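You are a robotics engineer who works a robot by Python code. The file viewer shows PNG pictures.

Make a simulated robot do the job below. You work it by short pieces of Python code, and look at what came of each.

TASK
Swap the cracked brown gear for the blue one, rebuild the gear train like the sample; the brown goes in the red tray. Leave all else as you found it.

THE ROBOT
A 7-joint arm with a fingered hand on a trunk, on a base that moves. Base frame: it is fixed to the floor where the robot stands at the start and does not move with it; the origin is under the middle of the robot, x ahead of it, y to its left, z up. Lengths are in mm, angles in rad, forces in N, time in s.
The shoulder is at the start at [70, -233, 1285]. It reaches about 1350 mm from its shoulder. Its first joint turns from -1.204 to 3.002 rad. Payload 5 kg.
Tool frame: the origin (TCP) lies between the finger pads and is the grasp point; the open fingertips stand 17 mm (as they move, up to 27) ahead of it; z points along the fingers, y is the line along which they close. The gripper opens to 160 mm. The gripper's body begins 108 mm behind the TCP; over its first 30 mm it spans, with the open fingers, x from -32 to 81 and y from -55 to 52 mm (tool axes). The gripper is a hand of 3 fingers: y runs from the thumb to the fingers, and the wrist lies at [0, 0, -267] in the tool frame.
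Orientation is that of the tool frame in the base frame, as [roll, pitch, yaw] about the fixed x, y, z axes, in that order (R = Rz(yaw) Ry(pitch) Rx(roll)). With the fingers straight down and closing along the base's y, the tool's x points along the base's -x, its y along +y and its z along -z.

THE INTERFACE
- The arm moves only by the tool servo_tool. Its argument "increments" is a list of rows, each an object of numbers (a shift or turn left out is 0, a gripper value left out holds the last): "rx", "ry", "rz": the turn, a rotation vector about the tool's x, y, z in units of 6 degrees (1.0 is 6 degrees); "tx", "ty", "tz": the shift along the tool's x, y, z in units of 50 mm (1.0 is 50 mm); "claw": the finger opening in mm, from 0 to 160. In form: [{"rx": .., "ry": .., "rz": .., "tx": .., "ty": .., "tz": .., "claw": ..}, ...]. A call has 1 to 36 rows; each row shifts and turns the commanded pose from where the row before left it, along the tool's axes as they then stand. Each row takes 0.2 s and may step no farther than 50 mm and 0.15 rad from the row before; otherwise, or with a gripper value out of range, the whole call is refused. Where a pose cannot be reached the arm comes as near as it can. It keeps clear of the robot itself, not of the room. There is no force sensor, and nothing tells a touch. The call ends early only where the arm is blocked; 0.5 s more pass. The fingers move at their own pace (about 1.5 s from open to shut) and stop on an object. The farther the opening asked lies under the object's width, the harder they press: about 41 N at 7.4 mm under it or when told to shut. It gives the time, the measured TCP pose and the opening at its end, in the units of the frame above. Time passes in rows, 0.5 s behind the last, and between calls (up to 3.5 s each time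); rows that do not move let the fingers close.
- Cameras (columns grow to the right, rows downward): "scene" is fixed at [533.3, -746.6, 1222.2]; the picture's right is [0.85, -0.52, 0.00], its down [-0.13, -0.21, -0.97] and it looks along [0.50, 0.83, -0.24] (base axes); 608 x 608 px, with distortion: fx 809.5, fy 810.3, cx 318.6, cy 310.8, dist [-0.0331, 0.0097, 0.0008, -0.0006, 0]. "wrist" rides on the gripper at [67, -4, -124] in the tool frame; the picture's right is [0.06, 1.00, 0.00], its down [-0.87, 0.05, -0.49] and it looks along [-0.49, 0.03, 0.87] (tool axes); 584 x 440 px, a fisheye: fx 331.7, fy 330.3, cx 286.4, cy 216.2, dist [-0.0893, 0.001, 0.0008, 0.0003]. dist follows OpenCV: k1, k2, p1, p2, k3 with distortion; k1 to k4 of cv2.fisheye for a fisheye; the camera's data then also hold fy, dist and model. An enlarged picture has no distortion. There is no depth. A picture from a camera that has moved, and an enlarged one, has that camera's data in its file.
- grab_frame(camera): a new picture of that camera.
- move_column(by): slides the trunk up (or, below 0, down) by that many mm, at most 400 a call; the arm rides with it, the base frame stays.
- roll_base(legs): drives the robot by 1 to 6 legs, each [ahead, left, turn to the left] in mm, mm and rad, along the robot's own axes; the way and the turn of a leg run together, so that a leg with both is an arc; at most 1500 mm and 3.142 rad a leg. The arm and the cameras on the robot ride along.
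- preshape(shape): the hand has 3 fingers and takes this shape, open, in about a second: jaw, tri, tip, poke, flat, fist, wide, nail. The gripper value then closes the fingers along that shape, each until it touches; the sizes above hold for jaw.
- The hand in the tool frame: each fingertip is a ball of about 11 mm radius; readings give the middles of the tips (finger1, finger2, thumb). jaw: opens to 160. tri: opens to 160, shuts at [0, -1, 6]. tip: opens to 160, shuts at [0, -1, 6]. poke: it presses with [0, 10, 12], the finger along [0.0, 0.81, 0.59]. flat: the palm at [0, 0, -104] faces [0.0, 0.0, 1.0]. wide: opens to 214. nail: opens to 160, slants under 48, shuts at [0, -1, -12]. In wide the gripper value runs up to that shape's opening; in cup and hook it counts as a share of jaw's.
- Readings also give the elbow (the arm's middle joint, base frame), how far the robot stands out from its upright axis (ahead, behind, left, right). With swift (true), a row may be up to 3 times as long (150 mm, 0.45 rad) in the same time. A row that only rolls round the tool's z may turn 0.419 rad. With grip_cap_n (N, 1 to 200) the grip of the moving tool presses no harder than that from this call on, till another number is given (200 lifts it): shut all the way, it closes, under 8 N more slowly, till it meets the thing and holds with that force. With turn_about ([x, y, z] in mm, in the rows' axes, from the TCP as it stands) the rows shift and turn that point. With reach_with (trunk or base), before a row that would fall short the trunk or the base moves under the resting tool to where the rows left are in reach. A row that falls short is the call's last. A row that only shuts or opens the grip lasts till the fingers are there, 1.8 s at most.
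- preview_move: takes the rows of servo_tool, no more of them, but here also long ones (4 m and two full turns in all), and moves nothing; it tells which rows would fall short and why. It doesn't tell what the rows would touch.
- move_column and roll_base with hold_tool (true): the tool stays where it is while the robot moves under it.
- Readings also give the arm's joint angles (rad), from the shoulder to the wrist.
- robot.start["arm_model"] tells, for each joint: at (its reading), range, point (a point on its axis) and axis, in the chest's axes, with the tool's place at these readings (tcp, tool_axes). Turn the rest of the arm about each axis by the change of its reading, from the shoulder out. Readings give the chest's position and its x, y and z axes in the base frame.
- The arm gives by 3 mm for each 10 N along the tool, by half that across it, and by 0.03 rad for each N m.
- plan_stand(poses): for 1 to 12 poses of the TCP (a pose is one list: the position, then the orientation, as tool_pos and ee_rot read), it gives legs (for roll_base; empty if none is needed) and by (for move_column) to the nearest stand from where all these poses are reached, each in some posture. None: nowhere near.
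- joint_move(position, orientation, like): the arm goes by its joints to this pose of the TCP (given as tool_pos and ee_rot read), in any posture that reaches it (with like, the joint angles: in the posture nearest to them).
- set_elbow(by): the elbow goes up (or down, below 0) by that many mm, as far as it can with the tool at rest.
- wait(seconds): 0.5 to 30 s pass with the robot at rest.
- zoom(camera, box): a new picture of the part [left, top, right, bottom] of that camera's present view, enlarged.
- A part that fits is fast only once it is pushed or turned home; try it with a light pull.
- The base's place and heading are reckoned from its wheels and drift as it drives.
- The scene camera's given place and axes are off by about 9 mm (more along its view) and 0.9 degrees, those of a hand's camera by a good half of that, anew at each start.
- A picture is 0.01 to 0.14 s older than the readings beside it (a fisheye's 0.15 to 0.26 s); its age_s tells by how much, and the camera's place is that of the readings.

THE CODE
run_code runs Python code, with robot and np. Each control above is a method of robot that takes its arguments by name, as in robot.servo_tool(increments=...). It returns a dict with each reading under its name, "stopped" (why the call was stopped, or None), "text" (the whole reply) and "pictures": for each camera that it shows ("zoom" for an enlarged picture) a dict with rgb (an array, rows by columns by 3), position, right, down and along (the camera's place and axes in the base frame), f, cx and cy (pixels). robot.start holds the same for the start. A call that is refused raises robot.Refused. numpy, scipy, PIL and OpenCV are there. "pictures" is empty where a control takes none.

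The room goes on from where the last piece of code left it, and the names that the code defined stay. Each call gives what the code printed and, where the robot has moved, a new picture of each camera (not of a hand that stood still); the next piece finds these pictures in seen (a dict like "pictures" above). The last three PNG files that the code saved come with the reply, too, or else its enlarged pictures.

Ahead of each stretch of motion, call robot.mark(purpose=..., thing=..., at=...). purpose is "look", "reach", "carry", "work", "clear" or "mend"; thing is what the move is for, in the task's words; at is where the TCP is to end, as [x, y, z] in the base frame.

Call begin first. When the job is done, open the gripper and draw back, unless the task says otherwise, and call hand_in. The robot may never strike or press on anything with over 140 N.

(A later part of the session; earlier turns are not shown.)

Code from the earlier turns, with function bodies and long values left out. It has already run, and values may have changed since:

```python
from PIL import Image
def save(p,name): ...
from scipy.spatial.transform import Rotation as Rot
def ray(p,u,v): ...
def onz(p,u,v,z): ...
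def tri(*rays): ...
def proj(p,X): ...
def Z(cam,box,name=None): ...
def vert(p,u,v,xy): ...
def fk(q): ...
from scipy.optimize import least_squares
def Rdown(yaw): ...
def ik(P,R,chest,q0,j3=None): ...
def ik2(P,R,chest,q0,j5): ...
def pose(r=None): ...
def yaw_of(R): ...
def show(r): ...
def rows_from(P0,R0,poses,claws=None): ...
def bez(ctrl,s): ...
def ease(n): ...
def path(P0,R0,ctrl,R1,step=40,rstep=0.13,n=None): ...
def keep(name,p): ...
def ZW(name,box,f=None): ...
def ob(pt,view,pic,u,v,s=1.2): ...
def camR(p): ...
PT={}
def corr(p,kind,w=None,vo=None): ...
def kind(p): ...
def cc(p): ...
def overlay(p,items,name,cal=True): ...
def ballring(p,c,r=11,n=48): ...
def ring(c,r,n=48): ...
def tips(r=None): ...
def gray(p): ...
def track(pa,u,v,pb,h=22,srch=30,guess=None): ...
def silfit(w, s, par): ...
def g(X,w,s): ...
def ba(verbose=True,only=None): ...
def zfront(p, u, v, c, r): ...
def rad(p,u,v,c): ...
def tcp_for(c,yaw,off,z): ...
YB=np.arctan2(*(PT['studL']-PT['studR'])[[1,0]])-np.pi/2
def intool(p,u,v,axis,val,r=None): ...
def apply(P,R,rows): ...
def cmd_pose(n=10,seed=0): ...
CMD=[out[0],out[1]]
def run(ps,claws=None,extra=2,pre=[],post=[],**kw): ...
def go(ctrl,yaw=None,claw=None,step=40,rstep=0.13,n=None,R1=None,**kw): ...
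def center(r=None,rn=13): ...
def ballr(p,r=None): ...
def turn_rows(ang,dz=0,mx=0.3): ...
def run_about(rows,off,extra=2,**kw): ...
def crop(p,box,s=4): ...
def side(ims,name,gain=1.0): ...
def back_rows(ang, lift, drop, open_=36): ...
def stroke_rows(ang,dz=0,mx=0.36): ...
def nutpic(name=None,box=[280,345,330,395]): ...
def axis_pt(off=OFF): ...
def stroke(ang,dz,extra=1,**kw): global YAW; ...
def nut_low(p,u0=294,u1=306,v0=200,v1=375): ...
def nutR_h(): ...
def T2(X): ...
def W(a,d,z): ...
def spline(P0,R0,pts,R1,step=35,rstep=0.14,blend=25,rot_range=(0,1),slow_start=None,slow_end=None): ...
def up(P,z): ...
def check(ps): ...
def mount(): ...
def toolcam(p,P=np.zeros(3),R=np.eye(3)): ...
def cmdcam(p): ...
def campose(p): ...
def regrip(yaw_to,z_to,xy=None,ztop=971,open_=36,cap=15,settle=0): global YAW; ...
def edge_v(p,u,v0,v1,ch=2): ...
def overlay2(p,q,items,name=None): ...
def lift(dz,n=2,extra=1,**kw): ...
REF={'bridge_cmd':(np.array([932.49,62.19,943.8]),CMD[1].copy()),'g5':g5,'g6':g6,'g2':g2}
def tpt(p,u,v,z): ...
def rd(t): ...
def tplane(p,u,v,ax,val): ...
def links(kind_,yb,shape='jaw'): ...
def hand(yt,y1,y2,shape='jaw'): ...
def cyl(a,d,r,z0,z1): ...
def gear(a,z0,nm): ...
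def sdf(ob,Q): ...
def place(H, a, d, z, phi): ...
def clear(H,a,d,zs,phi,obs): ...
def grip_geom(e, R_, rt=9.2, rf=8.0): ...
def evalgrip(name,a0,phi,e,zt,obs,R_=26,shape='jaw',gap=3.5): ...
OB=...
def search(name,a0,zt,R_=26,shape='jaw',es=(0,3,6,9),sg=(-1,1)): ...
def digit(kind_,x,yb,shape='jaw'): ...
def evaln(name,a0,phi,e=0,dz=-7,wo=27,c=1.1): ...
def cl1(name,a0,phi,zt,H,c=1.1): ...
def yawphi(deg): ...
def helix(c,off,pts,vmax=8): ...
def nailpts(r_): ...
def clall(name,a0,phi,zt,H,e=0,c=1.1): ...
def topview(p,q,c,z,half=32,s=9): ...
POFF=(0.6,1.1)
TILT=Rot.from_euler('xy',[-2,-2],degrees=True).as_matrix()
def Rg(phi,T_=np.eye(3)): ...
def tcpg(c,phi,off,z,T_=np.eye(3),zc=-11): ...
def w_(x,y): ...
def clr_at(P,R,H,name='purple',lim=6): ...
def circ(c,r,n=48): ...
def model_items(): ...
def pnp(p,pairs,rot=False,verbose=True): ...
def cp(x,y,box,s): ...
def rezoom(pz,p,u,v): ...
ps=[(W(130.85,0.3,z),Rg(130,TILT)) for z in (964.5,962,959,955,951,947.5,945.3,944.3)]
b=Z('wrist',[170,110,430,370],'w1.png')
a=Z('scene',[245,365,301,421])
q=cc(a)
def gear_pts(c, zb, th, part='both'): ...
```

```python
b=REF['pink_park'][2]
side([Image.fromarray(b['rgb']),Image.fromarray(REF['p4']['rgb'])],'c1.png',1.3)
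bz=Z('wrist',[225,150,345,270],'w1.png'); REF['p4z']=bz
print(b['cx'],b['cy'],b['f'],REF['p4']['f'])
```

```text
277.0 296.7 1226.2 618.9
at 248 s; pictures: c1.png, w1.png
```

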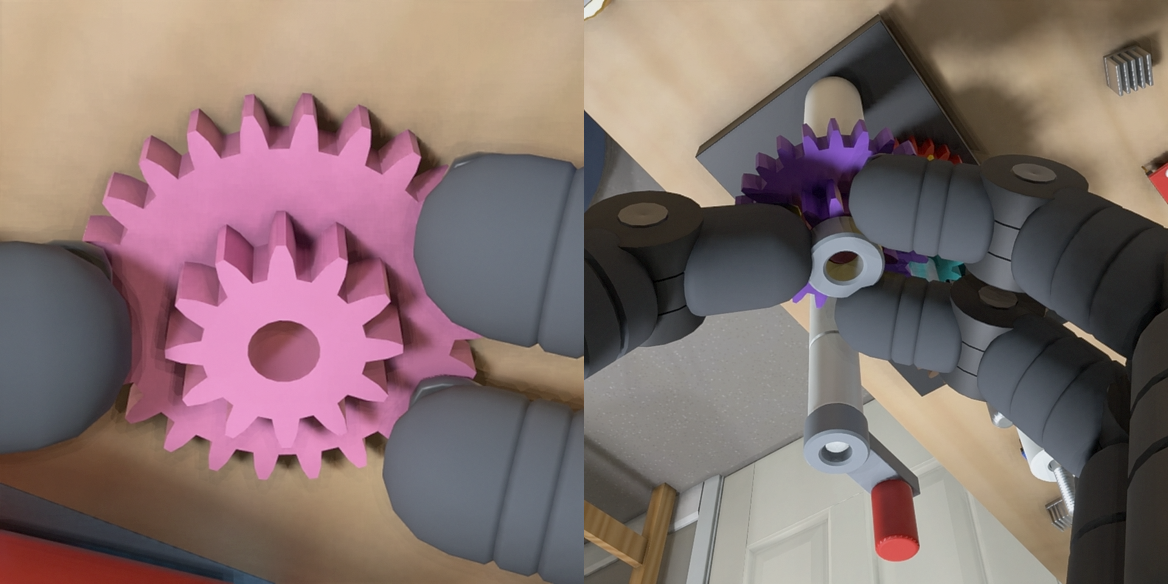

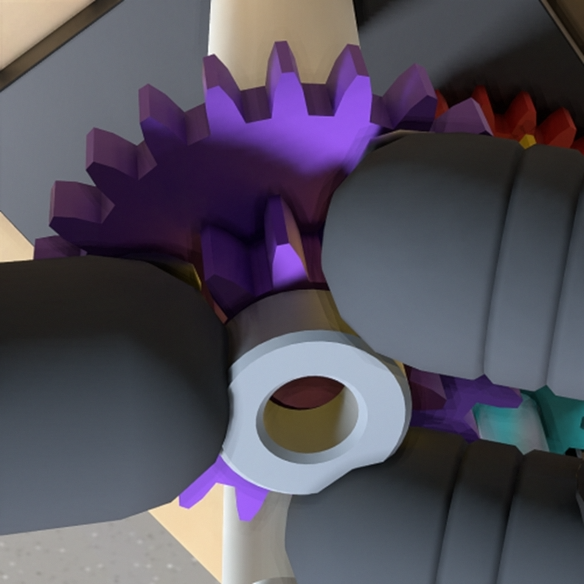

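```python
OB['brown2']=dict(OB['brown']); OB['brown2'].update(pW=('c',130.9,0,26,934.1,940.7),pP=('c',130.9,0,14,934.1,950.1),pR=('c',130.9,0,9,950,958.1))
def path_clear(ps,H,name,lim=4,P0=None):
    pts=[(CMD[0],CMD[1])]+list(ps); worst={}
    for i in range(len(pts)-1):
        rv=Rot.from_matrix(pts[i][1].T@pts[i+1][1]).as_rotvec()
        for s in np.linspace(0,1,5)[1:]:
            P=pts[i][0]*(1-s)+pts[i+1][0]*s; R=pts[i][1]@Rot.from_rotvec(rv*s).as_matrix()
            for k,(d,j) in clr_at(P,R,H,name,lim).items():
                if k not in worst or d<worst[k][0]: worst[k]=(d,j,i,round(float(P[2]),1))
    return worst
H28=hand(26.3,24.7,25.2,'nail')
phB=67
gB=tcp_for(W(47.5,0.5,0),yawphi(phB),POFF,906)
p0=CMD[0].copy()
ps=spline(CMD[0],CMD[1],[p0+[0,0,42],gB*[1,1,0]+[0,0,990],gB],Rg(phB),step=30,rstep=0.14,blend=[20,14],rot_range=(0.08,0.62),slow_start=(8,8),slow_end=(10,7))
print(len(ps)); print(np.round([list(T2(p[0]))+[np.degrees(YB-yaw_of(p[1]))%360] for p in ps],1))
print(path_clear(ps,H28,'brown2'))
for ph in (61,64,67,70,73):
    print(ph,[ (z,clr_at(tcp_for(W(47.5,0,0),yawphi(ph),POFF,z),Rg(ph),H28,'brown2',3)) for z in (906,920,935,950,965)])
```

```text
15
[[130.9   0.3 951.4 130. ]
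 [130.9   0.3 963.4 129. ]
 [127.7   0.3 979.2 121.4]
 [117.7   0.2 986.2 113.7]
 [106.7   0.1 987.4 106. ]
 [ 96.2   0.1 987.8  98.3]
 [ 85.7  -0.  988.3  90.6]
 [ 74.6  -0.1 988.8  82.8]
 [ 62.   -0.2 989.3  75.1]
 [ 47.5  -0.3 982.4  67.4]
 [ 46.5  -0.3 954.4  67. ]
 [ 46.5  -0.3 932.4  67. ]
 [ 46.5  -0.3 918.7  67. ]
 [ 46.5  -0.3 911.5  67. ]
 [ 46.5  -0.3 906.   67. ]]
{'pP': (3.2, 67, 0, 946.1), 'arm': (2.9, 0, 11, 943.4), 'tealP': (-1.0, 140, 14, 906.0)}
61 [(906, {'tealP': (-1.0, 140)}), (920, {}), (935, {}), (950, {}), (965, {})]
64 [(906, {'tealP': (-1.0, 140)}), (920, {}), (935, {}), (950, {}), (965, {})]
67 [(906, {'tealP': (-1.0, 140)}), (920, {}), (935, {}), (950, {}), (965, {})]
70 [(906, {'tealP': (-0.2, 140)}), (920, {}), (935, {'arm': (2.7, 0)}), (950, {'arm': (1.8, 0)}), (965, {})]
73 [(906, {'tealP': (1.0, 140)}), (920, {}), (935, {'arm': (1.5, 0)}), (950, {'knob': (2.7, 1), 'arm': (0.4, 0)}), (965, {'knob': (3.0, 1)})]
at 248 s; pictures: none, as the robot has not moved
```

```python
REF['purple_park']=(CMD[0].copy(),CMD[1].copy())
gB=tcp_for(W(47.3,0.5,0),yawphi(70.5),POFF,906)
robot.mark(purpose='clear',thing='purple gear with its spacer ring',at=[float(x) for x in CMD[0]])
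r=run([],pre=[{'claw':28}],extra=1)
a=Z('scene',[185,310,275,400],'s1.png'); b=Z('wrist',[225,150,345,270],'w1.png'); REF['purple_rel']=b
```

```text
t 249.8 stop None P [925.6  80.9 943.5] yaw -1.993 z-axis [  1.5  -4.6 -99.9] w 30.7 tips [[15.4, 24.2, -12.2], [-14.6, 24.7, -12.5], [0.2, -27.4, -13.9]] q [2.14, 0.005, -2.351, 1.73, -0.787, 0.44, -2.621]
  cmd [926.14  81.02 944.3 ] err [-0.54 -0.12 -0.8 ]
at 250 s; pictures: scene, wrist, s1.png, w1.png
```

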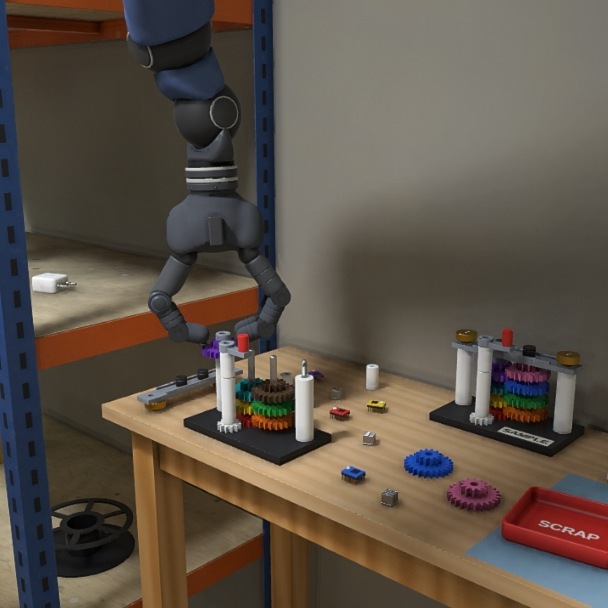

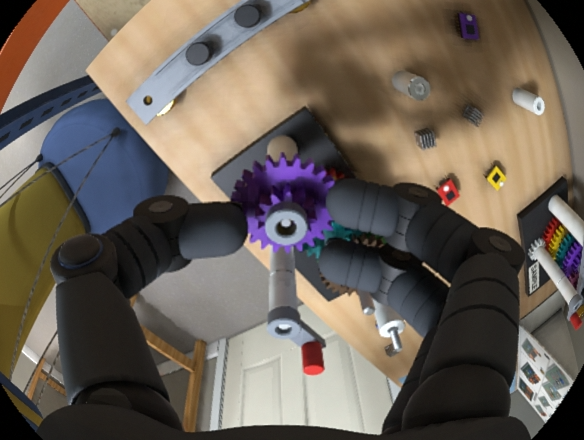

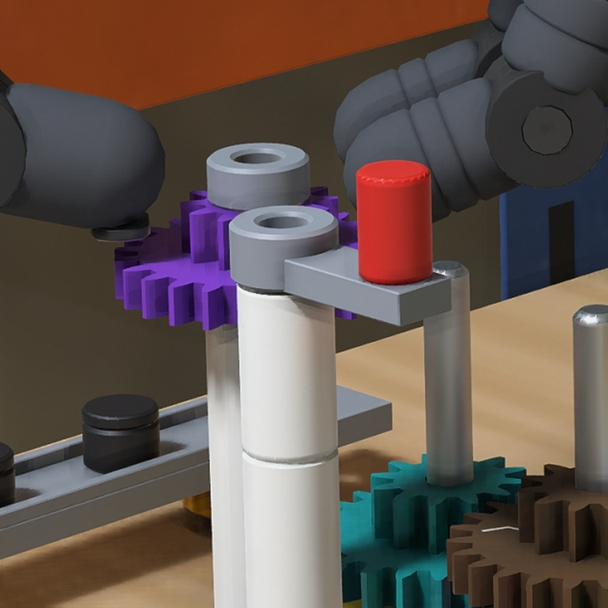

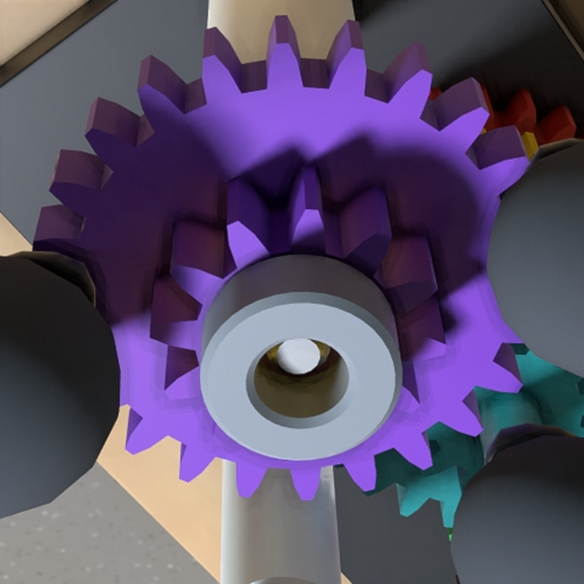

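```python
def tri(rays):
    A=np.zeros((3,3)); bb=np.zeros(3)
    for o,d in rays:
        M=np.eye(3)-np.outer(d,d); A+=M; bb+=M@o
    X=np.linalg.solve(A,bb); return X,[float(np.linalg.norm((np.eye(3)-np.outer(d,d))@(X-o))) for o,d in rays]
X,res=tri([ray(cc(a),259,156),ray(cmdcam(b),300,382)]); print(T2(X),res)
X,res=tri([ray(cc(a),259,156),ray(cc(b),300,382)]); print(T2(X),res)
print('stud',T2(onz(cmdcam(b),298,355,952.8)),T2(onz(cc(b),298,355,952.8)))
X,res=tri([ray(cc(a),270,137),ray(cmdcam(b),307,418)]); print('before',T2(X),res)
overlay2(a,cc(a),[circ(W(130.9,0,958.1),9),circ(W(130.9,0,940.7),26,96),circ(W(130.9,0,934.1),26,96),[W(83.65,0,947)],[W(47.5,0,947)],circ(W(83.7,-35.9,963.2),9)],'o1.png')
```

```text
[132.11   1.66 956.85] [0.1448241251584865, 0.1448241251583683]
[131.57   0.44 957.17] [0.7009935432666035, 0.7009935432662605]
stud [132.43   1.63 952.8 ] [132.11  -0.12 952.8 ]
before [130.3    1.82 960.55] [0.8414297977526611, 0.8414297977525919]
at 250 s; pictures: o1.png
```

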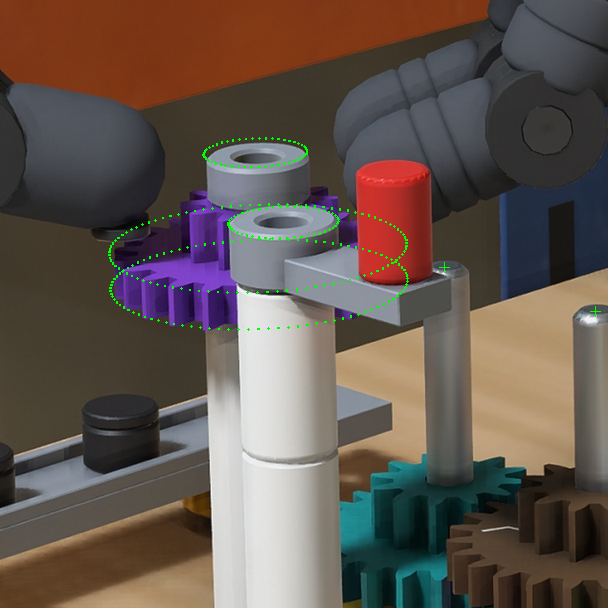

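```python
cB=W(47.3,0.8,0)
gB=tcp_for(cB,yawphi(70.5),POFF,907.5)
robot.mark(purpose='reach',thing='cracked brown gear',at=[float(x) for x in gB])
p0=CMD[0].copy()
ps=spline(CMD[0],CMD[1],[p0+[0,0,42],gB*[1,1,0]+[0,0,990],gB],Rg(67),step=30,rstep=0.14,blend=[20,14],rot_range=(0.08,0.62),slow_start=(8,8),slow_end=(10,7))
ps=[(P,R if P[2]>930 or i<5 else Rg(np.interp(P[2],[912,930],[70.5,67]))) for i,(P,R) in enumerate(ps)]
print(path_clear(ps,H28,'brown2')); check(ps)
r=run(ps,extra=3)
b=Z('wrist',[225,150,345,270],'w1.png'); REF['b1']=b
a=Z('scene',[230,345,320,435],'s1.png')
```

```text
{'pP': (3.2, 67, 0, 946.1), 'arm': (3.1, 0, 11, 944.7), 'tealP': (1.2, 140, 14, 907.5)}
15 would fall short: row 6, 7, 8, 9, 10, 12 (row 6: joint 3, 7 at its end (1 is at the shoulder); short by 7.0 mm and 0.07 rad; another posture of the arm reaches the last pose; with reach_with the robot looks for a place from which the rows are in reach)
t 251.5 stop None P [932.2  53.5 987.1] yaw -1.514 z-axis [   1.6   -2.3 -100. ] w 29.8 tips [[15.4, 24.2, -12.2], [-14.6, 24.7, -12.5], [0.6, -25.7, -13.5]] q [2.313, -0.061, -2.559, 1.777, -0.485, 0.543, -3.009]
  cmd [949.15  -0.27 907.5 ] err [-16.95  53.77  79.6 ]
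at 251 s; pictures: scene, wrist, w1.png, s1.png
```

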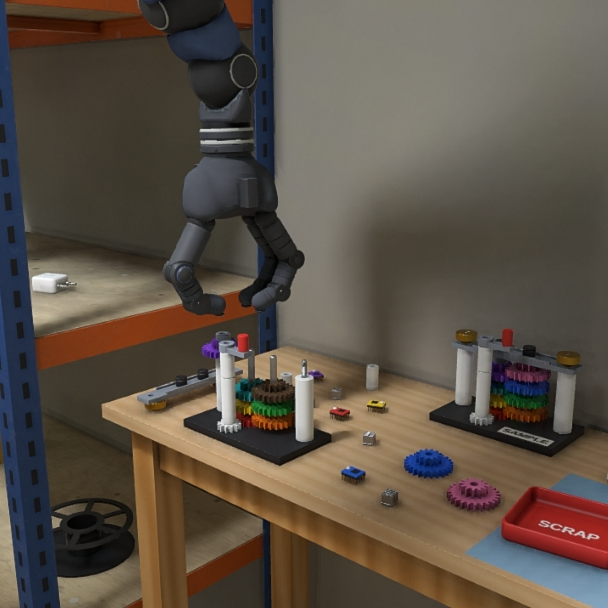

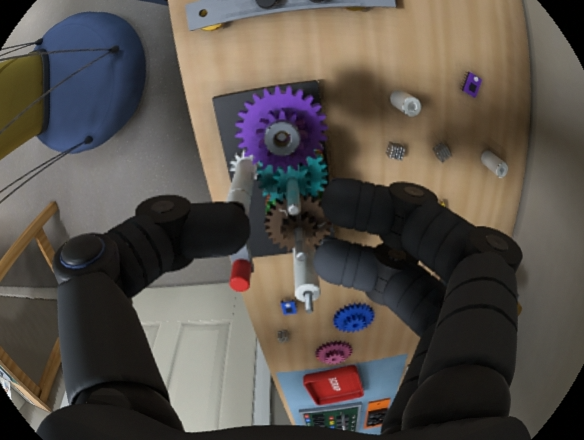

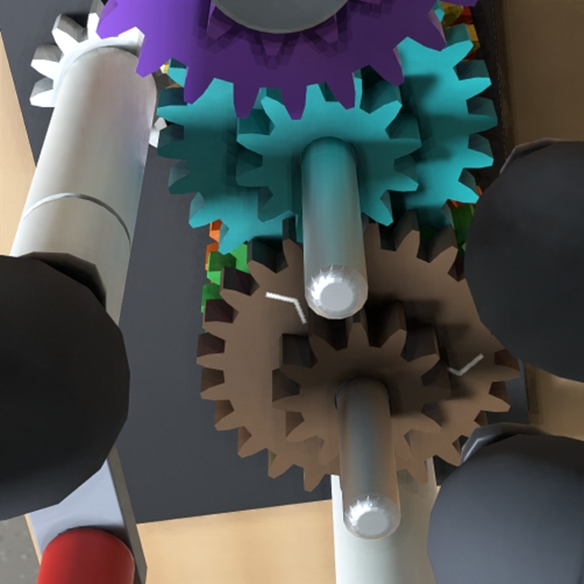

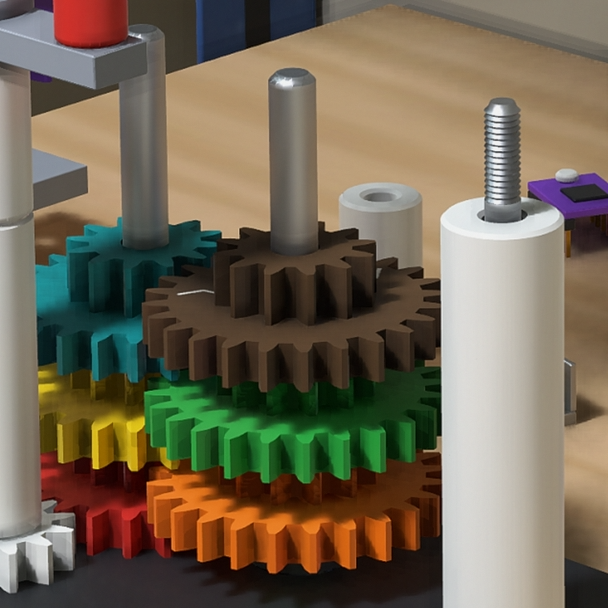

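```python
print(r['text'])
Pc,Rc,tp,rms=cmd_pose(); print(Pc,yaw_of(Rc),Rc[:,2],rms)
for i,(P,R) in enumerate(ps[3:8]): print(i+4,P,yaw_of(R))
```

```text
clock: 251.5
tool_pos: [932.2, 53.5, 987.1]
ee_rot: [3.127, 0.024, 1.628]
width: 29.8
shape: nail
fingertips: [[15.4, 24.2, -12.2], [-14.6, 24.7, -12.5], [0.6, -25.7, -13.5]]
joint angles: [2.313, -0.061, -2.559, 1.777, -0.485, 0.543, -3.009]
elbow: [682.0, -176.6, 1637.9]
out of reach, approached as far as the arm can: row 6 (row 6: joint 3, 7 at its end (1 is at the shoulder); short by 7.0 mm and 0.07 rad)
joints allow a turn about the tool's z of: [6.283, 0.0]
trunk travel left (down, up): [-676.0, 264.0]
robot x, y, heading: [177.9, 3.5, -0.001]
stands out: [841.0, 280.0, 280.0, 308.0]
chest position: [184.2, 0.8, 1283.6]
chest axes: [[1.0, 0.0016, -0.0043], [-0.0016, 1.0, 0.001], [0.0043, -0.001, 1.0]]
[932.28  54.59 987.13] -1.5163982683630755 [ 0.02 -0.02 -1.  ] 0.2836020348075513
4 [929.64  68.65 986.07] -1.7048642333603854
5 [932.6   58.21 987.34] -1.5705068901326171
6 [935.44  48.17 987.79] -1.436182505936094
7 [938.28  38.13 988.25] -1.3018914819051457
8 [941.28  27.55 988.73] -1.1676314697203678
at 251 s; pictures: scene, wrist
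```

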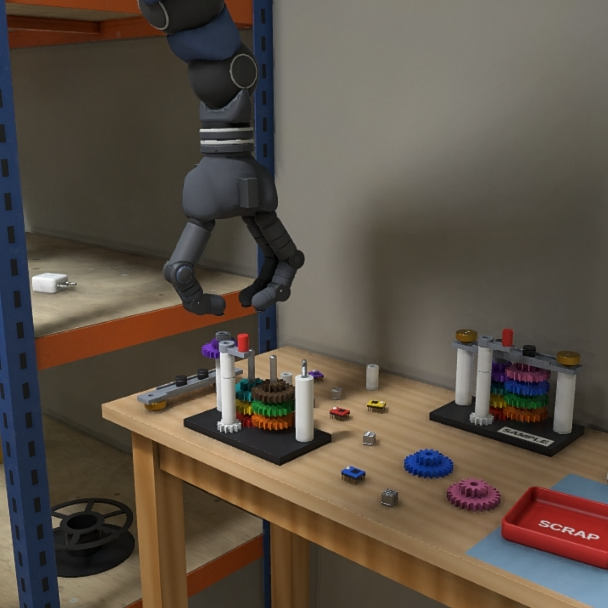

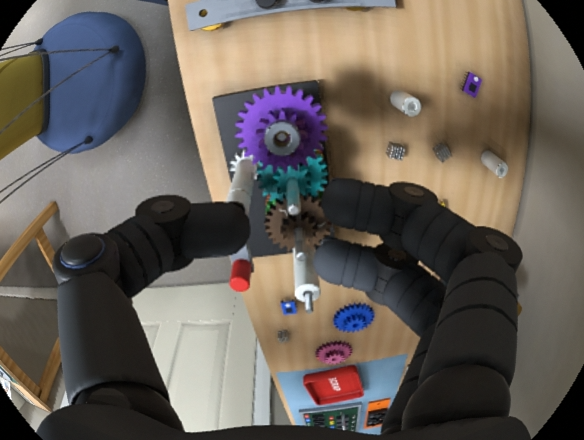

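```python
CMD[0],CMD[1]=Pc.copy(),Rc.copy()
def spline2(pts,R1,dyaw,**kw):
    """as spline, turning by dyaw (unwrapped) about the vertical and blending the tilt"""
    R0=CMD[1]; ps=spline(CMD[0],R0,pts,(dyaw,),**kw); Rz=Rot.from_euler('z',dyaw).as_matrix()
    rv=Rot.from_matrix((Rz@R0).T@R1).as_rotvec(); out=[]; acc=0; prev=R0
    for P,R in ps:
        acc+=Rot.from_matrix(R@prev.T).as_rotvec()[2]; prev=R; u=acc/dyaw
        out.append((P,R@Rot.from_rotvec(rv*u).as_matrix()))
    return out
def ok(ps,**kw):
    rows=rows_from(CMD[0],CMD[1],ps); t=robot.preview_move(increments=rows[:36])['text'].split('\n')[0]; print(len(rows),t)
    return 'would fall short' not in t
dy=yawphi(67)-(yaw_of(CMD[1])+2*np.pi); print(dy)
ps=spline2([gB*[1,1,0]+[0,0,992],gB],Rg(67),dy,step=30,rstep=0.40,blend=[12],rot_range=(0.0,0.43),slow_end=(10,7))
ps=[(P,R if P[2]>930 else Rg(np.interp(P[2],[912,930],[70.5,67]))) for i,(P,R) in enumerate(ps)]
print(np.round([list(T2(p[0]))+[np.degrees(YB-yaw_of(p[1]))%360] for p in ps],1))
print(path_clear(ps,H28,'brown2',8)); print(ok(ps))
```

```text
-5.657066049344835
[[ 98.   -1.  987.6 123.1]
 [ 93.4  -0.9 988.  144.9]
 [ 89.4  -0.8 988.3 166.8]
 [ 85.8  -0.8 988.7 188.6]
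 [ 82.4  -0.7 988.9 210.5]
 [ 79.1  -0.6 989.2 232.3]
 [ 75.9  -0.6 989.5 254.1]
 [ 72.8  -0.5 989.8 276. ]
 [ 69.6  -0.5 990.  297.8]
 [ 66.3  -0.4 990.3 319.7]
 [ 62.9  -0.3 990.6 341.5]
 [ 59.3  -0.3 990.9   3.4]
 [ 55.3  -0.2 991.   25.2]
 [ 50.9  -0.1 989.8  47.1]
 [ 46.6  -0.  983.1  67. ]
 [ 46.4  -0.  955.1  67. ]
 [ 46.4  -0.  933.5  67. ]
 [ 46.4  -0.  920.1  68.9]
 [ 46.4  -0.  913.   70.3]
 [ 46.4  -0.  907.5  70.5]]
{'knob': (6.3, 0, 15, 962.1), 'arm': (3.1, 0, 16, 944.3), 'shA': (7.4, 72, 16, 933.5), 'tealP': (1.2, 140, 19, 907.5)}
20 every row is in reach
True
at 251 s; pictures: scene, wrist
```

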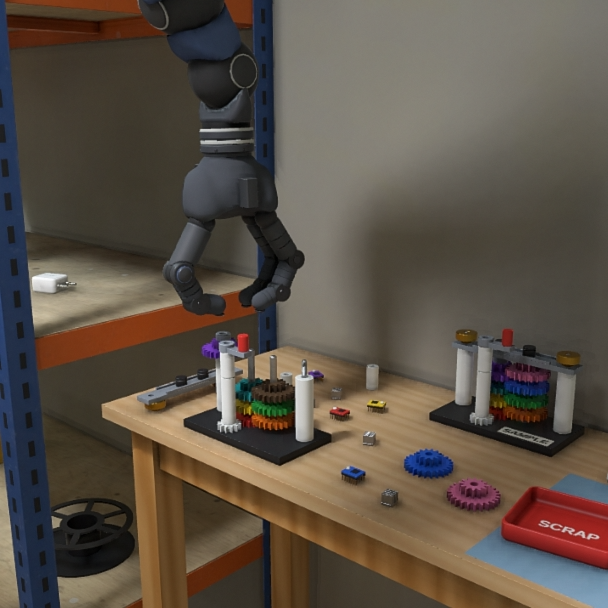

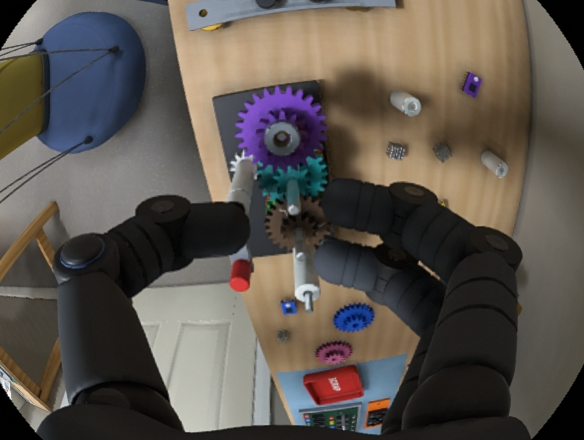

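```python
robot.mark(purpose='reach',thing='cracked brown gear',at=[float(x) for x in gB])
def turn_path(P1,R1,dyaw,mid=None,rmax=0.41):
    head=[0.12,0.27]; tail=[0.27,0.14,0.05]; m=abs(dyaw)-sum(head)-sum(tail); n=int(np.ceil(m/rmax))
    u=np.cumsum(head+[m/n]*n+tail)/abs(dyaw); R0=CMD[1]; P0=CMD[0]
    rv=Rot.from_matrix((Rot.from_euler('z',dyaw).as_matrix()@R0).T@R1).as_rotvec()
    ctrl=[P0]+([] if mid is None else list(mid))+[P1]
    return [(bez(ctrl,s),Rot.from_euler('z',dyaw*s).as_matrix()@R0@Rot.from_rotvec(rv*s).as_matrix()) for s in u]
ps=turn_path(gB*[1,1,0]+[0,0,984],Rg(67),dy,mid=[gB*[1,1,0]+[-5,15,996]])
print(path_clear(ps,H28,'brown2',8))
if ok(ps):
    r=run(ps,extra=0,swift=True)
    if np.linalg.norm(pose()[0]-CMD[0])<4:
        ps=[(gB*[1,1,0]+[0,0,z],Rg(np.interp(z,[912,930],[70.5,67]))) for z in (977,961,942,926,916,910.5,907.5)]
        if ok(ps): r=run(ps,extra=2)
b=Z('wrist',[225,150,345,270],'w1.png'); REF['b1']=b
a=Z('scene',[230,345,320,435],'s1.png')
```

```text
{}
17 every row is in reach
t 255.5 stop None P [949.4   0.1 984.2] yaw -0.890 z-axis [   0.    -0.1 -100. ] w 30.1 tips [[15.3, 24.0, -11.5], [-14.6, 24.7, -12.5], [0.6, -25.7, -13.5]] q [1.953, 0.305, -2.004, 1.716, -1.211, 0.311, 2.278]
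  cmd [949.15  -0.27 984.  ] err [0.25 0.37 0.2 ]
7 every row is in reach
t 257.4 stop None P [949.2   0.4 907.4] yaw -0.948 z-axis [  -0.5   -0.  -100. ] w 30.1 tips [[15.3, 24.0, -11.5], [-14.6, 24.7, -12.5], [0.6, -25.7, -13.5]] q [1.862, 0.297, -2.035, 1.7, -1.164, 0.227, 2.335]
  cmd [949.15  -0.27 907.5 ] err [ 0.05  0.67 -0.1 ]
at 257 s; pictures: scene, wrist, w1.png, s1.png
```

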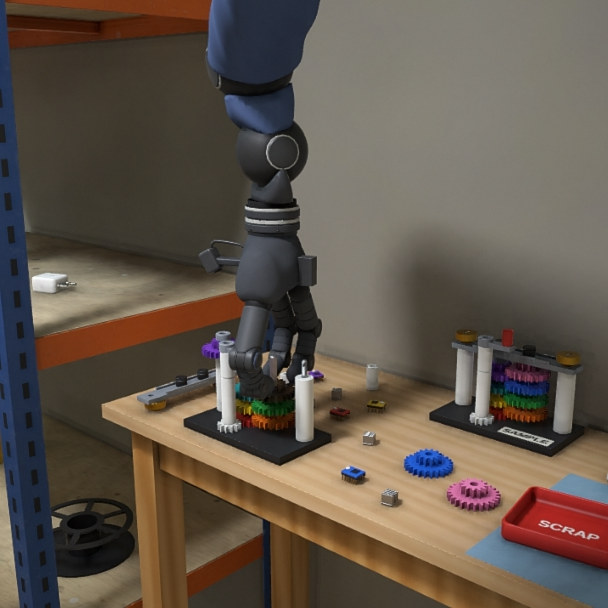

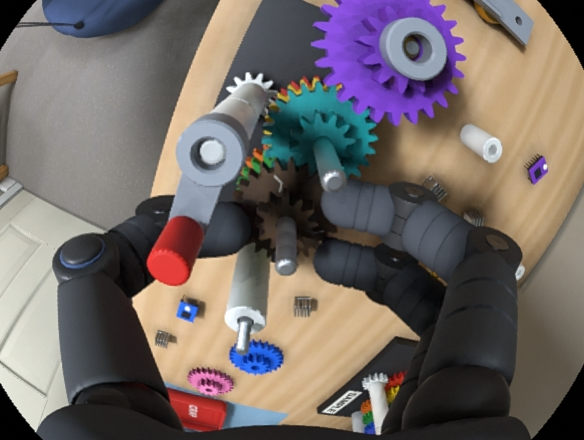

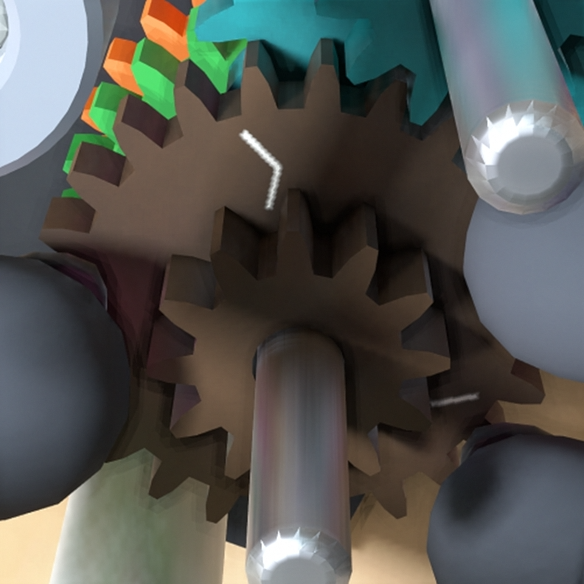

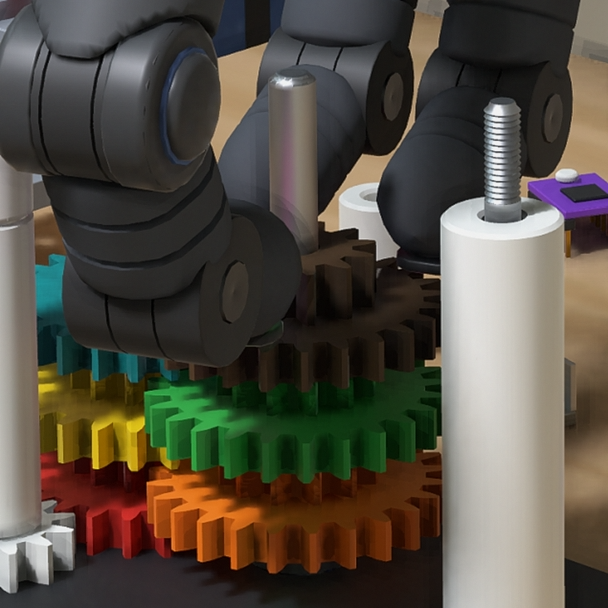

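```python
b=REF['b1']; qt=toolcam(b)
def ontool(b,u,v,zt): return onz(toolcam(b),u,v,zt)
print('centre',ontool(b,298,355,-9.3),'tips',ontool(b,146,350,-9.3),ontool(b,450,362,-9.3))
bp=REF['pink_park'][2]; print('pink',ontool(bp,284,351,-11),ontool(bp,165,353,-11),ontool(bp,403,349,-11))
robot.mark(purpose='reach',thing='cracked brown gear',at=[float(gB[0]),float(gB[1]),906.0])
r=run([(gB*[1,1,0]+[0,0,906.0],CMD[1])],claws=[23],post=[{},{'claw':0}],extra=3,grip_cap_n=9)
b=Z('wrist',[225,150,345,270],'w1.png'); REF['b2']=b
a=Z('scene',[230,345,320,435],'s1.png')
```

```text
centre [ 2.2   0.28 -9.3 ] tips [  1.77 -13.36  -9.3 ] [ 2.43 13.97 -9.3 ]
pink [ -0.58   1.34 -11.  ] [ -1.8  -12.23 -11.  ] [  0.64  14.87 -11.  ]
t 259.6 stop None P [947.7   0.7 908.1] yaw -0.948 z-axis [  -0.5    0.  -100. ] w 10.4 tips [[15.3, 13.8, -11.8], [-15.2, 15.5, -12.2], [0.0, -18.5, -12.3]] q [1.862, 0.297, -2.033, 1.7, -1.164, 0.227, 2.335]
  cmd [949.15  -0.27 906.  ] err [-1.45  0.97  2.1 ]
at 262 s; pictures: scene, wrist, w1.png, s1.png
```

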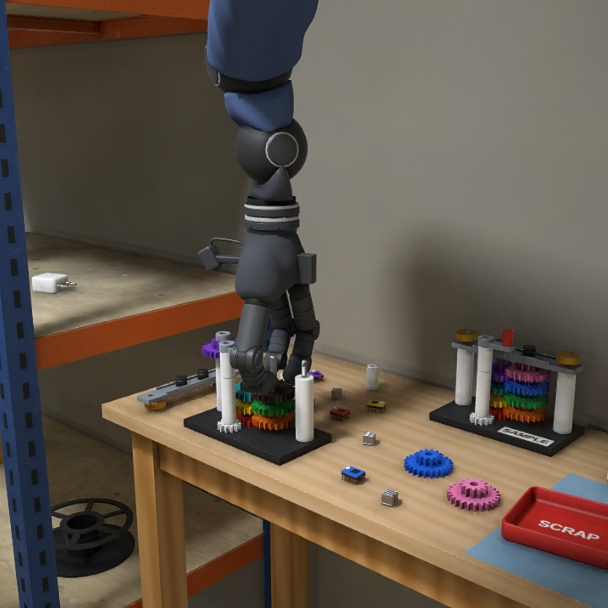

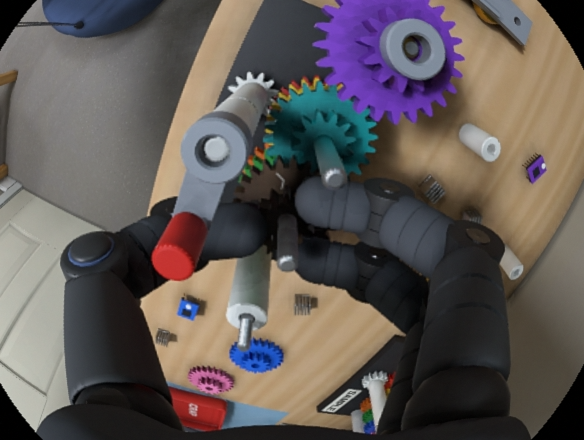

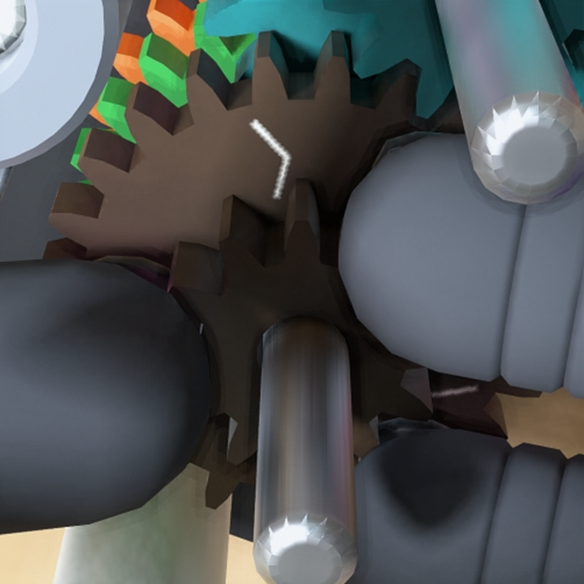

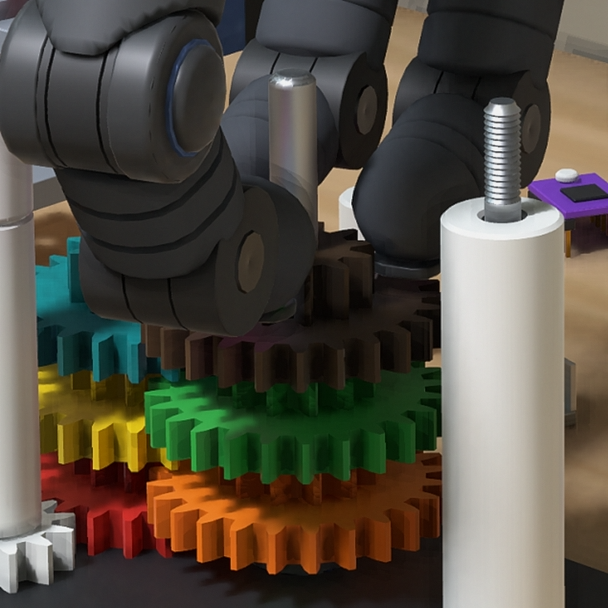

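```python
def hand_shift(pa,pb,feats,h=18):
    """feats: [(u,v,z_world)] in pa; returns shift of the hand (base frame) between the pictures"""
    qa=cmdcam(pa); X=[onz(qa,u,v,z) for u,v,z in feats]; uv=[track(pa,u,v,pb,h=h,srch=25) for u,v,z in feats]
    def f(x):
        q=dict(qa); q['position']=qa['position']+x; return np.ravel([proj(q,Xi)[0]-np.array(t[:2]) for Xi,t in zip(X,uv)])
    s=least_squares(f,np.zeros(3)); print(np.round(uv,2),np.round(s.fun,1)); return s.x
d=hand_shift(REF['b1'],REF['b2'],[(527,165,947),(298,562,947),(122,70,875.4),(165,22,875.4),(45,110,963),(160,70,891.4)])
print(d,CMD[1].T@d)
```

```text
[[529.44 156.28   0.93]
 [304.96 548.01   1.  ]
 [129.71  65.05   0.93]
 [171.42  16.59   0.99]
 [ 65.08  94.12   1.  ]
 [169.11  66.01   0.96]] [ 2.  -2.1  1.1 -2.6 -0.2 -0.1  0.7  0.9 -2.   4.  -1.3 -1.6]
[-0.61 -0.17  2.26] [ 0.22 -0.59 -2.26]
at 262 s; pictures: none, as the robot has not moved
```

```python
TRAY=W(-301,18,0)
robot.mark(purpose='carry',thing='cracked brown gear',at=[float(TRAY[0]),float(TRAY[1]),862.0])
g2=gB+CMD[1]@np.array([0.6,-0.5,0])
ps=[(g2*[1,1,0]+[0,0,z],Rg(70.5)) for z in (908,910.5,913.5,917,920)]
r=run(ps,extra=2)
b=Z('wrist',[225,150,345,270],'w1.png'); REF['b3']=b
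a=Z('scene',[230,345,320,435],'s1.png')
```

```text
t 264.4 stop None P [948.4   0.1 918.8] yaw -0.948 z-axis [  -0.5    0.  -100. ] w 0.0 tips [[14.5, 4.2, -13.3], [-14.9, 5.1, -14.0], [0.0, -11.3, -13.8]] q [1.873, 0.3, -2.025, 1.707, -1.176, 0.237, 2.337]
  cmd [948.4   -0.07 920.  ] err [ 0.    0.17 -1.2 ]
at 264 s; pictures: scene, wrist, w1.png, s1.png
```

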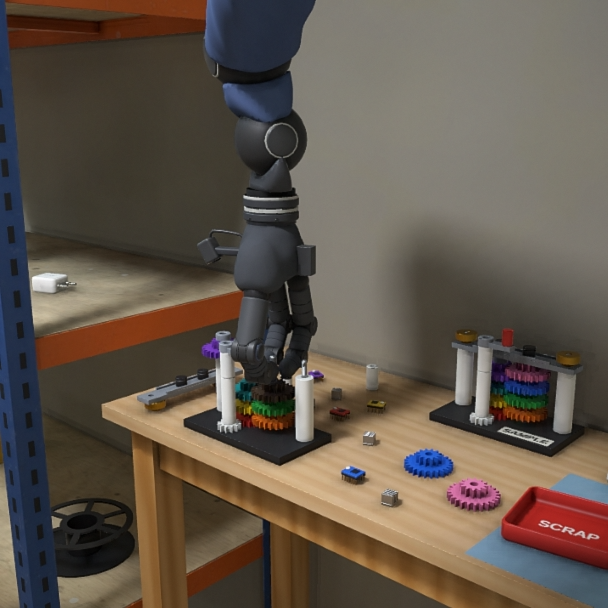

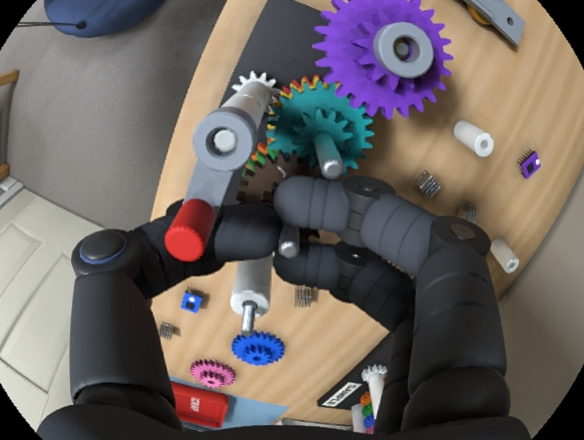

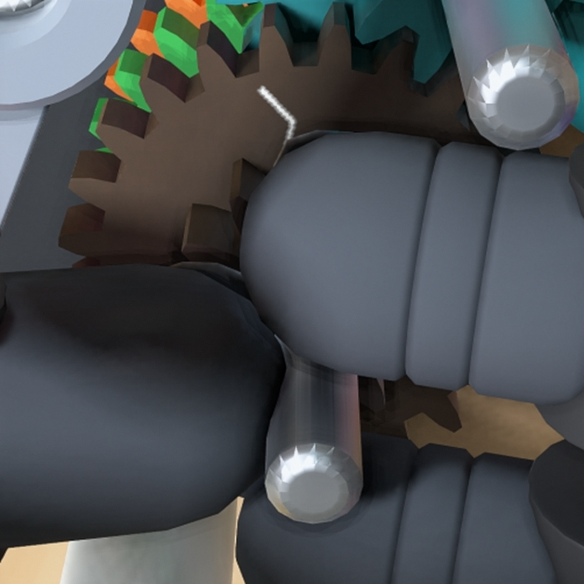

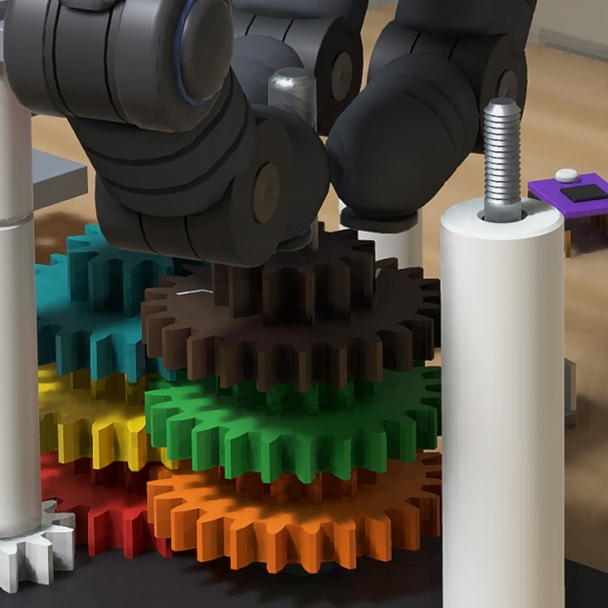

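```python
def teeth_pts(c,z,r,th,n): # th in base-frame degrees
    t=np.radians(th+360/n*np.arange(n)); return [[np.array([c[0]+r*np.cos(x),c[1]+r*np.sin(x),z])] for x in t]
b=REF['b1']; q=toolcam(b,gB*[1,1,0]+[0,0,907.5],Rg(70.5))
cc_=onz(q,299,357,916.8); print(T2(cc_))
im=overlay2(b,q,teeth_pts(cc_,916.8,13.6,12.9,12))
side([im,Image.fromarray(REF['b2']['rgb'])],'c1.png',1.8)
```

```text
[ 48.38  -0.35 916.8 ]
at 264 s; pictures: c1.png
```

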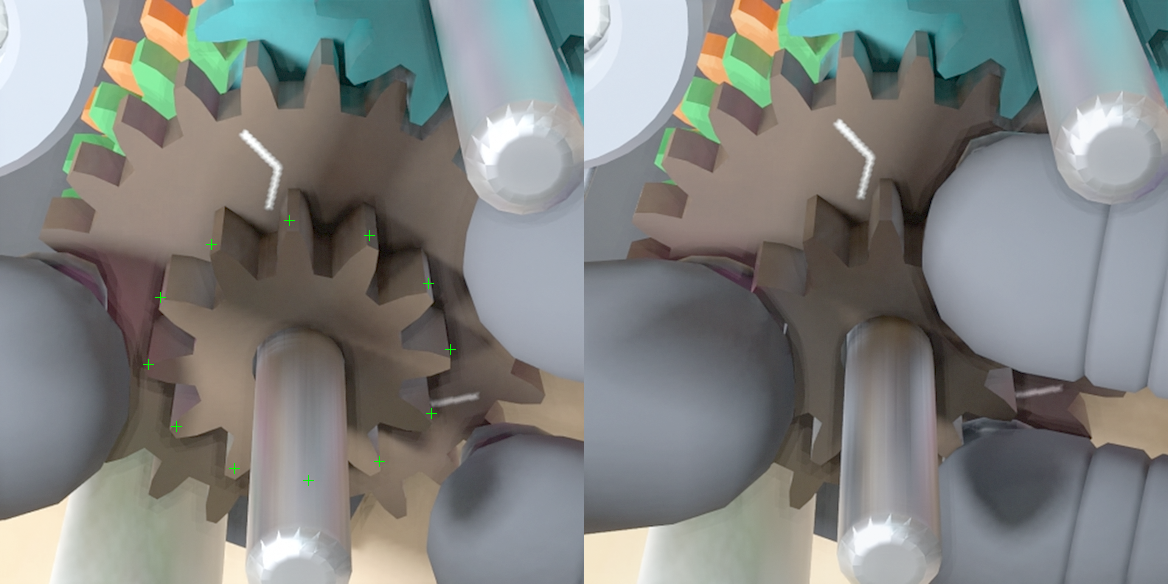

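```python
H24=hand(24,22.7,23,'nail'); H8=hand(18,13,13,'nail')
for nm,H_ in (('open24',H24),('closed',H8)):
    print(nm)
    for z in (906,910,914,918,922,926,930,935,940,950):
        s=''
        for ph in (66,70,75,80,85,90,93):
            c=clr_at(tcp_for(W(47.5,0,0),yawphi(ph),POFF,z),Rg(ph),H_,'brown2',9); c.pop('shB',None); c.pop('greenP',None); c.pop('greenW',None)
            if c: k=min(c,key=lambda k:c[k][0]); s+=' %d:%s%.1f'%(ph,k[:5],c[k][0])
            else: s+=' %d:-'%ph
        print(z,s)
```

```text
open24
906  66:tealP-1.0 70:tealP-0.7 75:tealP1.0 80:tealP3.0 85:tealP5.0 90:knob5.7 93:knob4.6
910  66:tealP3.0 70:tealP3.0 75:tealP3.4 80:tealP4.5 85:tealP6.1 90:arm6.2 93:arm5.9
914  66:shA5.5 70:tealP7.0 75:tealP7.2 80:arm7.4 85:arm5.3 90:arm4.0 93:arm3.7
918  66:shA5.5 70:shA7.3 75:arm6.3 80:arm5.7 85:arm3.6 90:arm2.2 93:arm1.9
922  66:shA5.5 70:arm6.3 75:arm3.4 80:arm2.5 85:arm1.5 90:arm-0.1 93:arm-0.5
926  66:shA5.5 70:arm4.5 75:arm1.7 80:arm1.3 85:arm-0.0 90:arm-1.7 93:arm-2.1
930  66:shA5.5 70:arm4.0 75:arm0.4 80:arm-2.2 85:arm-3.0 90:arm-5.3 93:arm-5.9
935  66:arm4.5 70:arm2.5 75:arm0.1 80:arm-2.3 85:arm-5.1 90:arm-8.6 93:arm-10.4
940  66:arm3.3 70:arm1.6 75:arm-0.8 80:arm-3.4 85:arm-6.1 90:arm-8.8 93:arm-10.8
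950  66:arm3.7 70:arm2.0 75:arm-0.0 80:arm-2.0 85:knob-4.2 90:knob-7.4 93:knob-9.3
closed
906  66:tealP-1.0 70:tealP-0.9 75:tealP0.2 80:tealP0.7 85:tealP1.2 90:tealP2.1 93:tealP2.7
910  66:tealP3.0 70:tealP3.0 75:tealP3.1 80:tealP3.3 85:tealP3.5 90:arm2.5 93:arm2.2
914  66:shA4.4 70:shA5.2 75:shA6.3 80:arm4.0 85:arm1.5 90:arm-0.0 93:arm-0.4
918  66:shA4.4 70:shA5.2 75:arm4.9 80:arm2.5 85:arm-0.2 90:arm-2.0 93:arm-2.4
922  66:shA4.4 70:arm3.9 75:arm1.5 80:arm0.7 85:arm-2.2 90:arm-4.3 93:arm-4.8
926  66:shA4.4 70:arm2.8 75:arm-0.1 80:arm-2.7 85:arm-3.8 90:arm-6.4 93:arm-7.1
930  66:arm4.4 70:arm2.0 75:arm-1.1 80:arm-2.7 85:arm-4.8 90:arm-7.7 93:arm-8.6
935  66:arm3.8 70:arm1.5 75:arm-1.5 80:arm-3.1 85:arm-5.9 90:arm-9.5 93:arm-11.4
940  66:arm3.3 70:arm1.5 75:arm-1.1 80:arm-3.4 85:arm-6.1 90:arm-9.3 93:arm-10.9
950  66:arm4.3 70:arm2.6 75:knob0.2 80:knob-2.6 85:knob-5.0 90:knob-7.4 93:knob-9.3
at 264 s; pictures: none, as the robot has not moved
```

```python
g3=tcp_for(W(47.3,0.8,0),yawphi(73.5),(1.1,1.3),903.3)
robot.mark(purpose='mend',thing='cracked brown gear',at=[float(x) for x in g3])
ps=[(g3*[1,1,0]+[0,0,z],Rg(ph)) for z,ph in ((917,71.5),(911.5,73),(907.5,73.5),(904.8,73.5),(903.3,73.5))]
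r=run(ps,pre=[{'claw':27}],extra=1)
b=Z('wrist',[225,150,345,270],'w1.png'); REF['b4']=b
a=Z('scene',[230,345,320,435],'s1.png')
```

```text
t 266.7 stop None P [948.4  -0.2 904.2] yaw -1.003 z-axis [  -0.2    0.1 -100. ] w 26.0 tips [[15.4, 23.8, -12.5], [-15.1, 24.3, -11.7], [-0.1, -26.4, -13.7]] q [1.854, 0.297, -2.035, 1.698, -1.164, 0.218, 2.388]
  cmd [949.19  -0.77 903.3 ] err [-0.79  0.57  0.9 ]
at 267 s; pictures: scene, wrist, w1.png, s1.png
```

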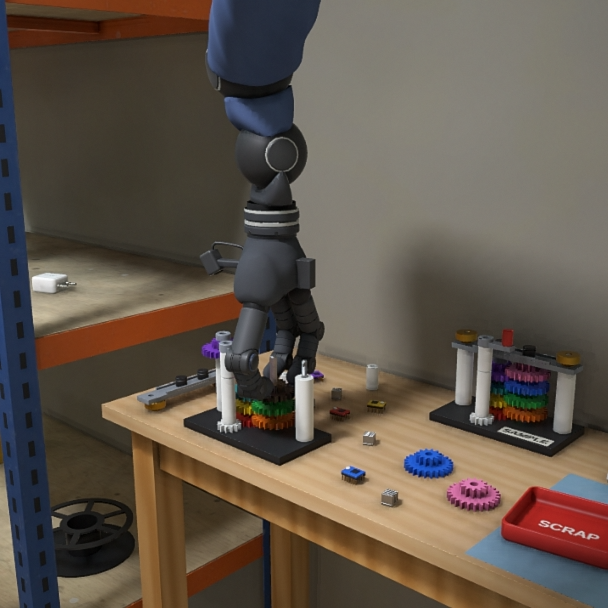

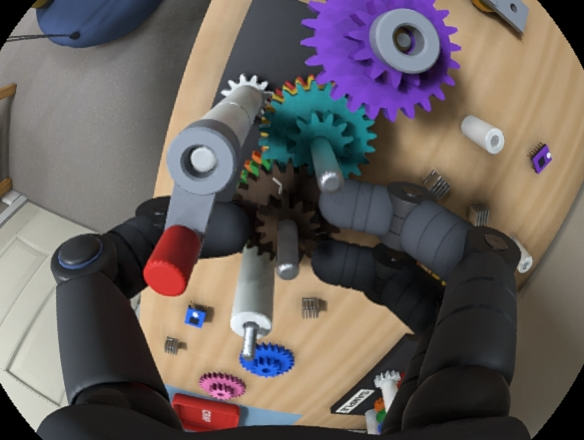

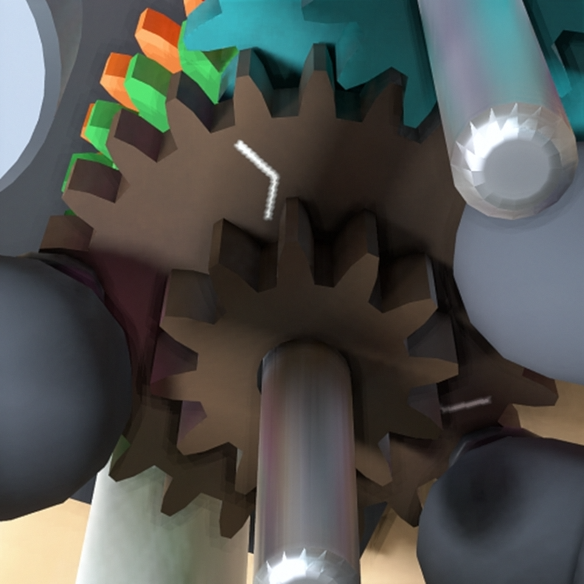

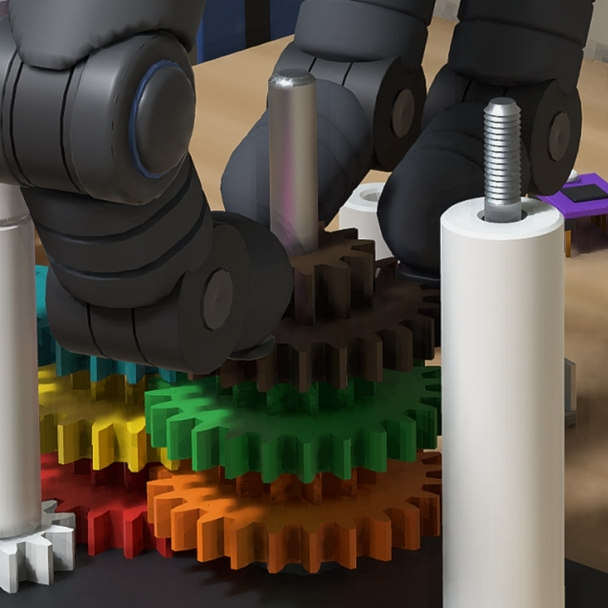

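```python
r=run([],pre=[{'claw':0}],extra=3,grip_cap_n=10)
b=Z('wrist',[225,150,345,270],'w1.png'); REF['b5']=b
a=Z('scene',[230,345,320,435],'s1.png')
side([Image.fromarray(REF['b4']['rgb']),Image.fromarray(b['rgb'])],'w1.png',1.6)
```

```text
t 268.7 stop None P [948.2  -1.3 902.8] yaw -1.000 z-axis [  -0.2    0.1 -100. ] w 15.3 tips [[15.2, 14.4, -13.5], [-15.0, 14.8, -13.3], [-0.2, -19.1, -15.5]] q [1.852, 0.297, -2.035, 1.7, -1.162, 0.216, 2.388]
  cmd [949.19  -0.77 903.3 ] err [-0.99 -0.53 -0.5 ]
at 269 s; pictures: scene, wrist, s1.png, w1.png
```

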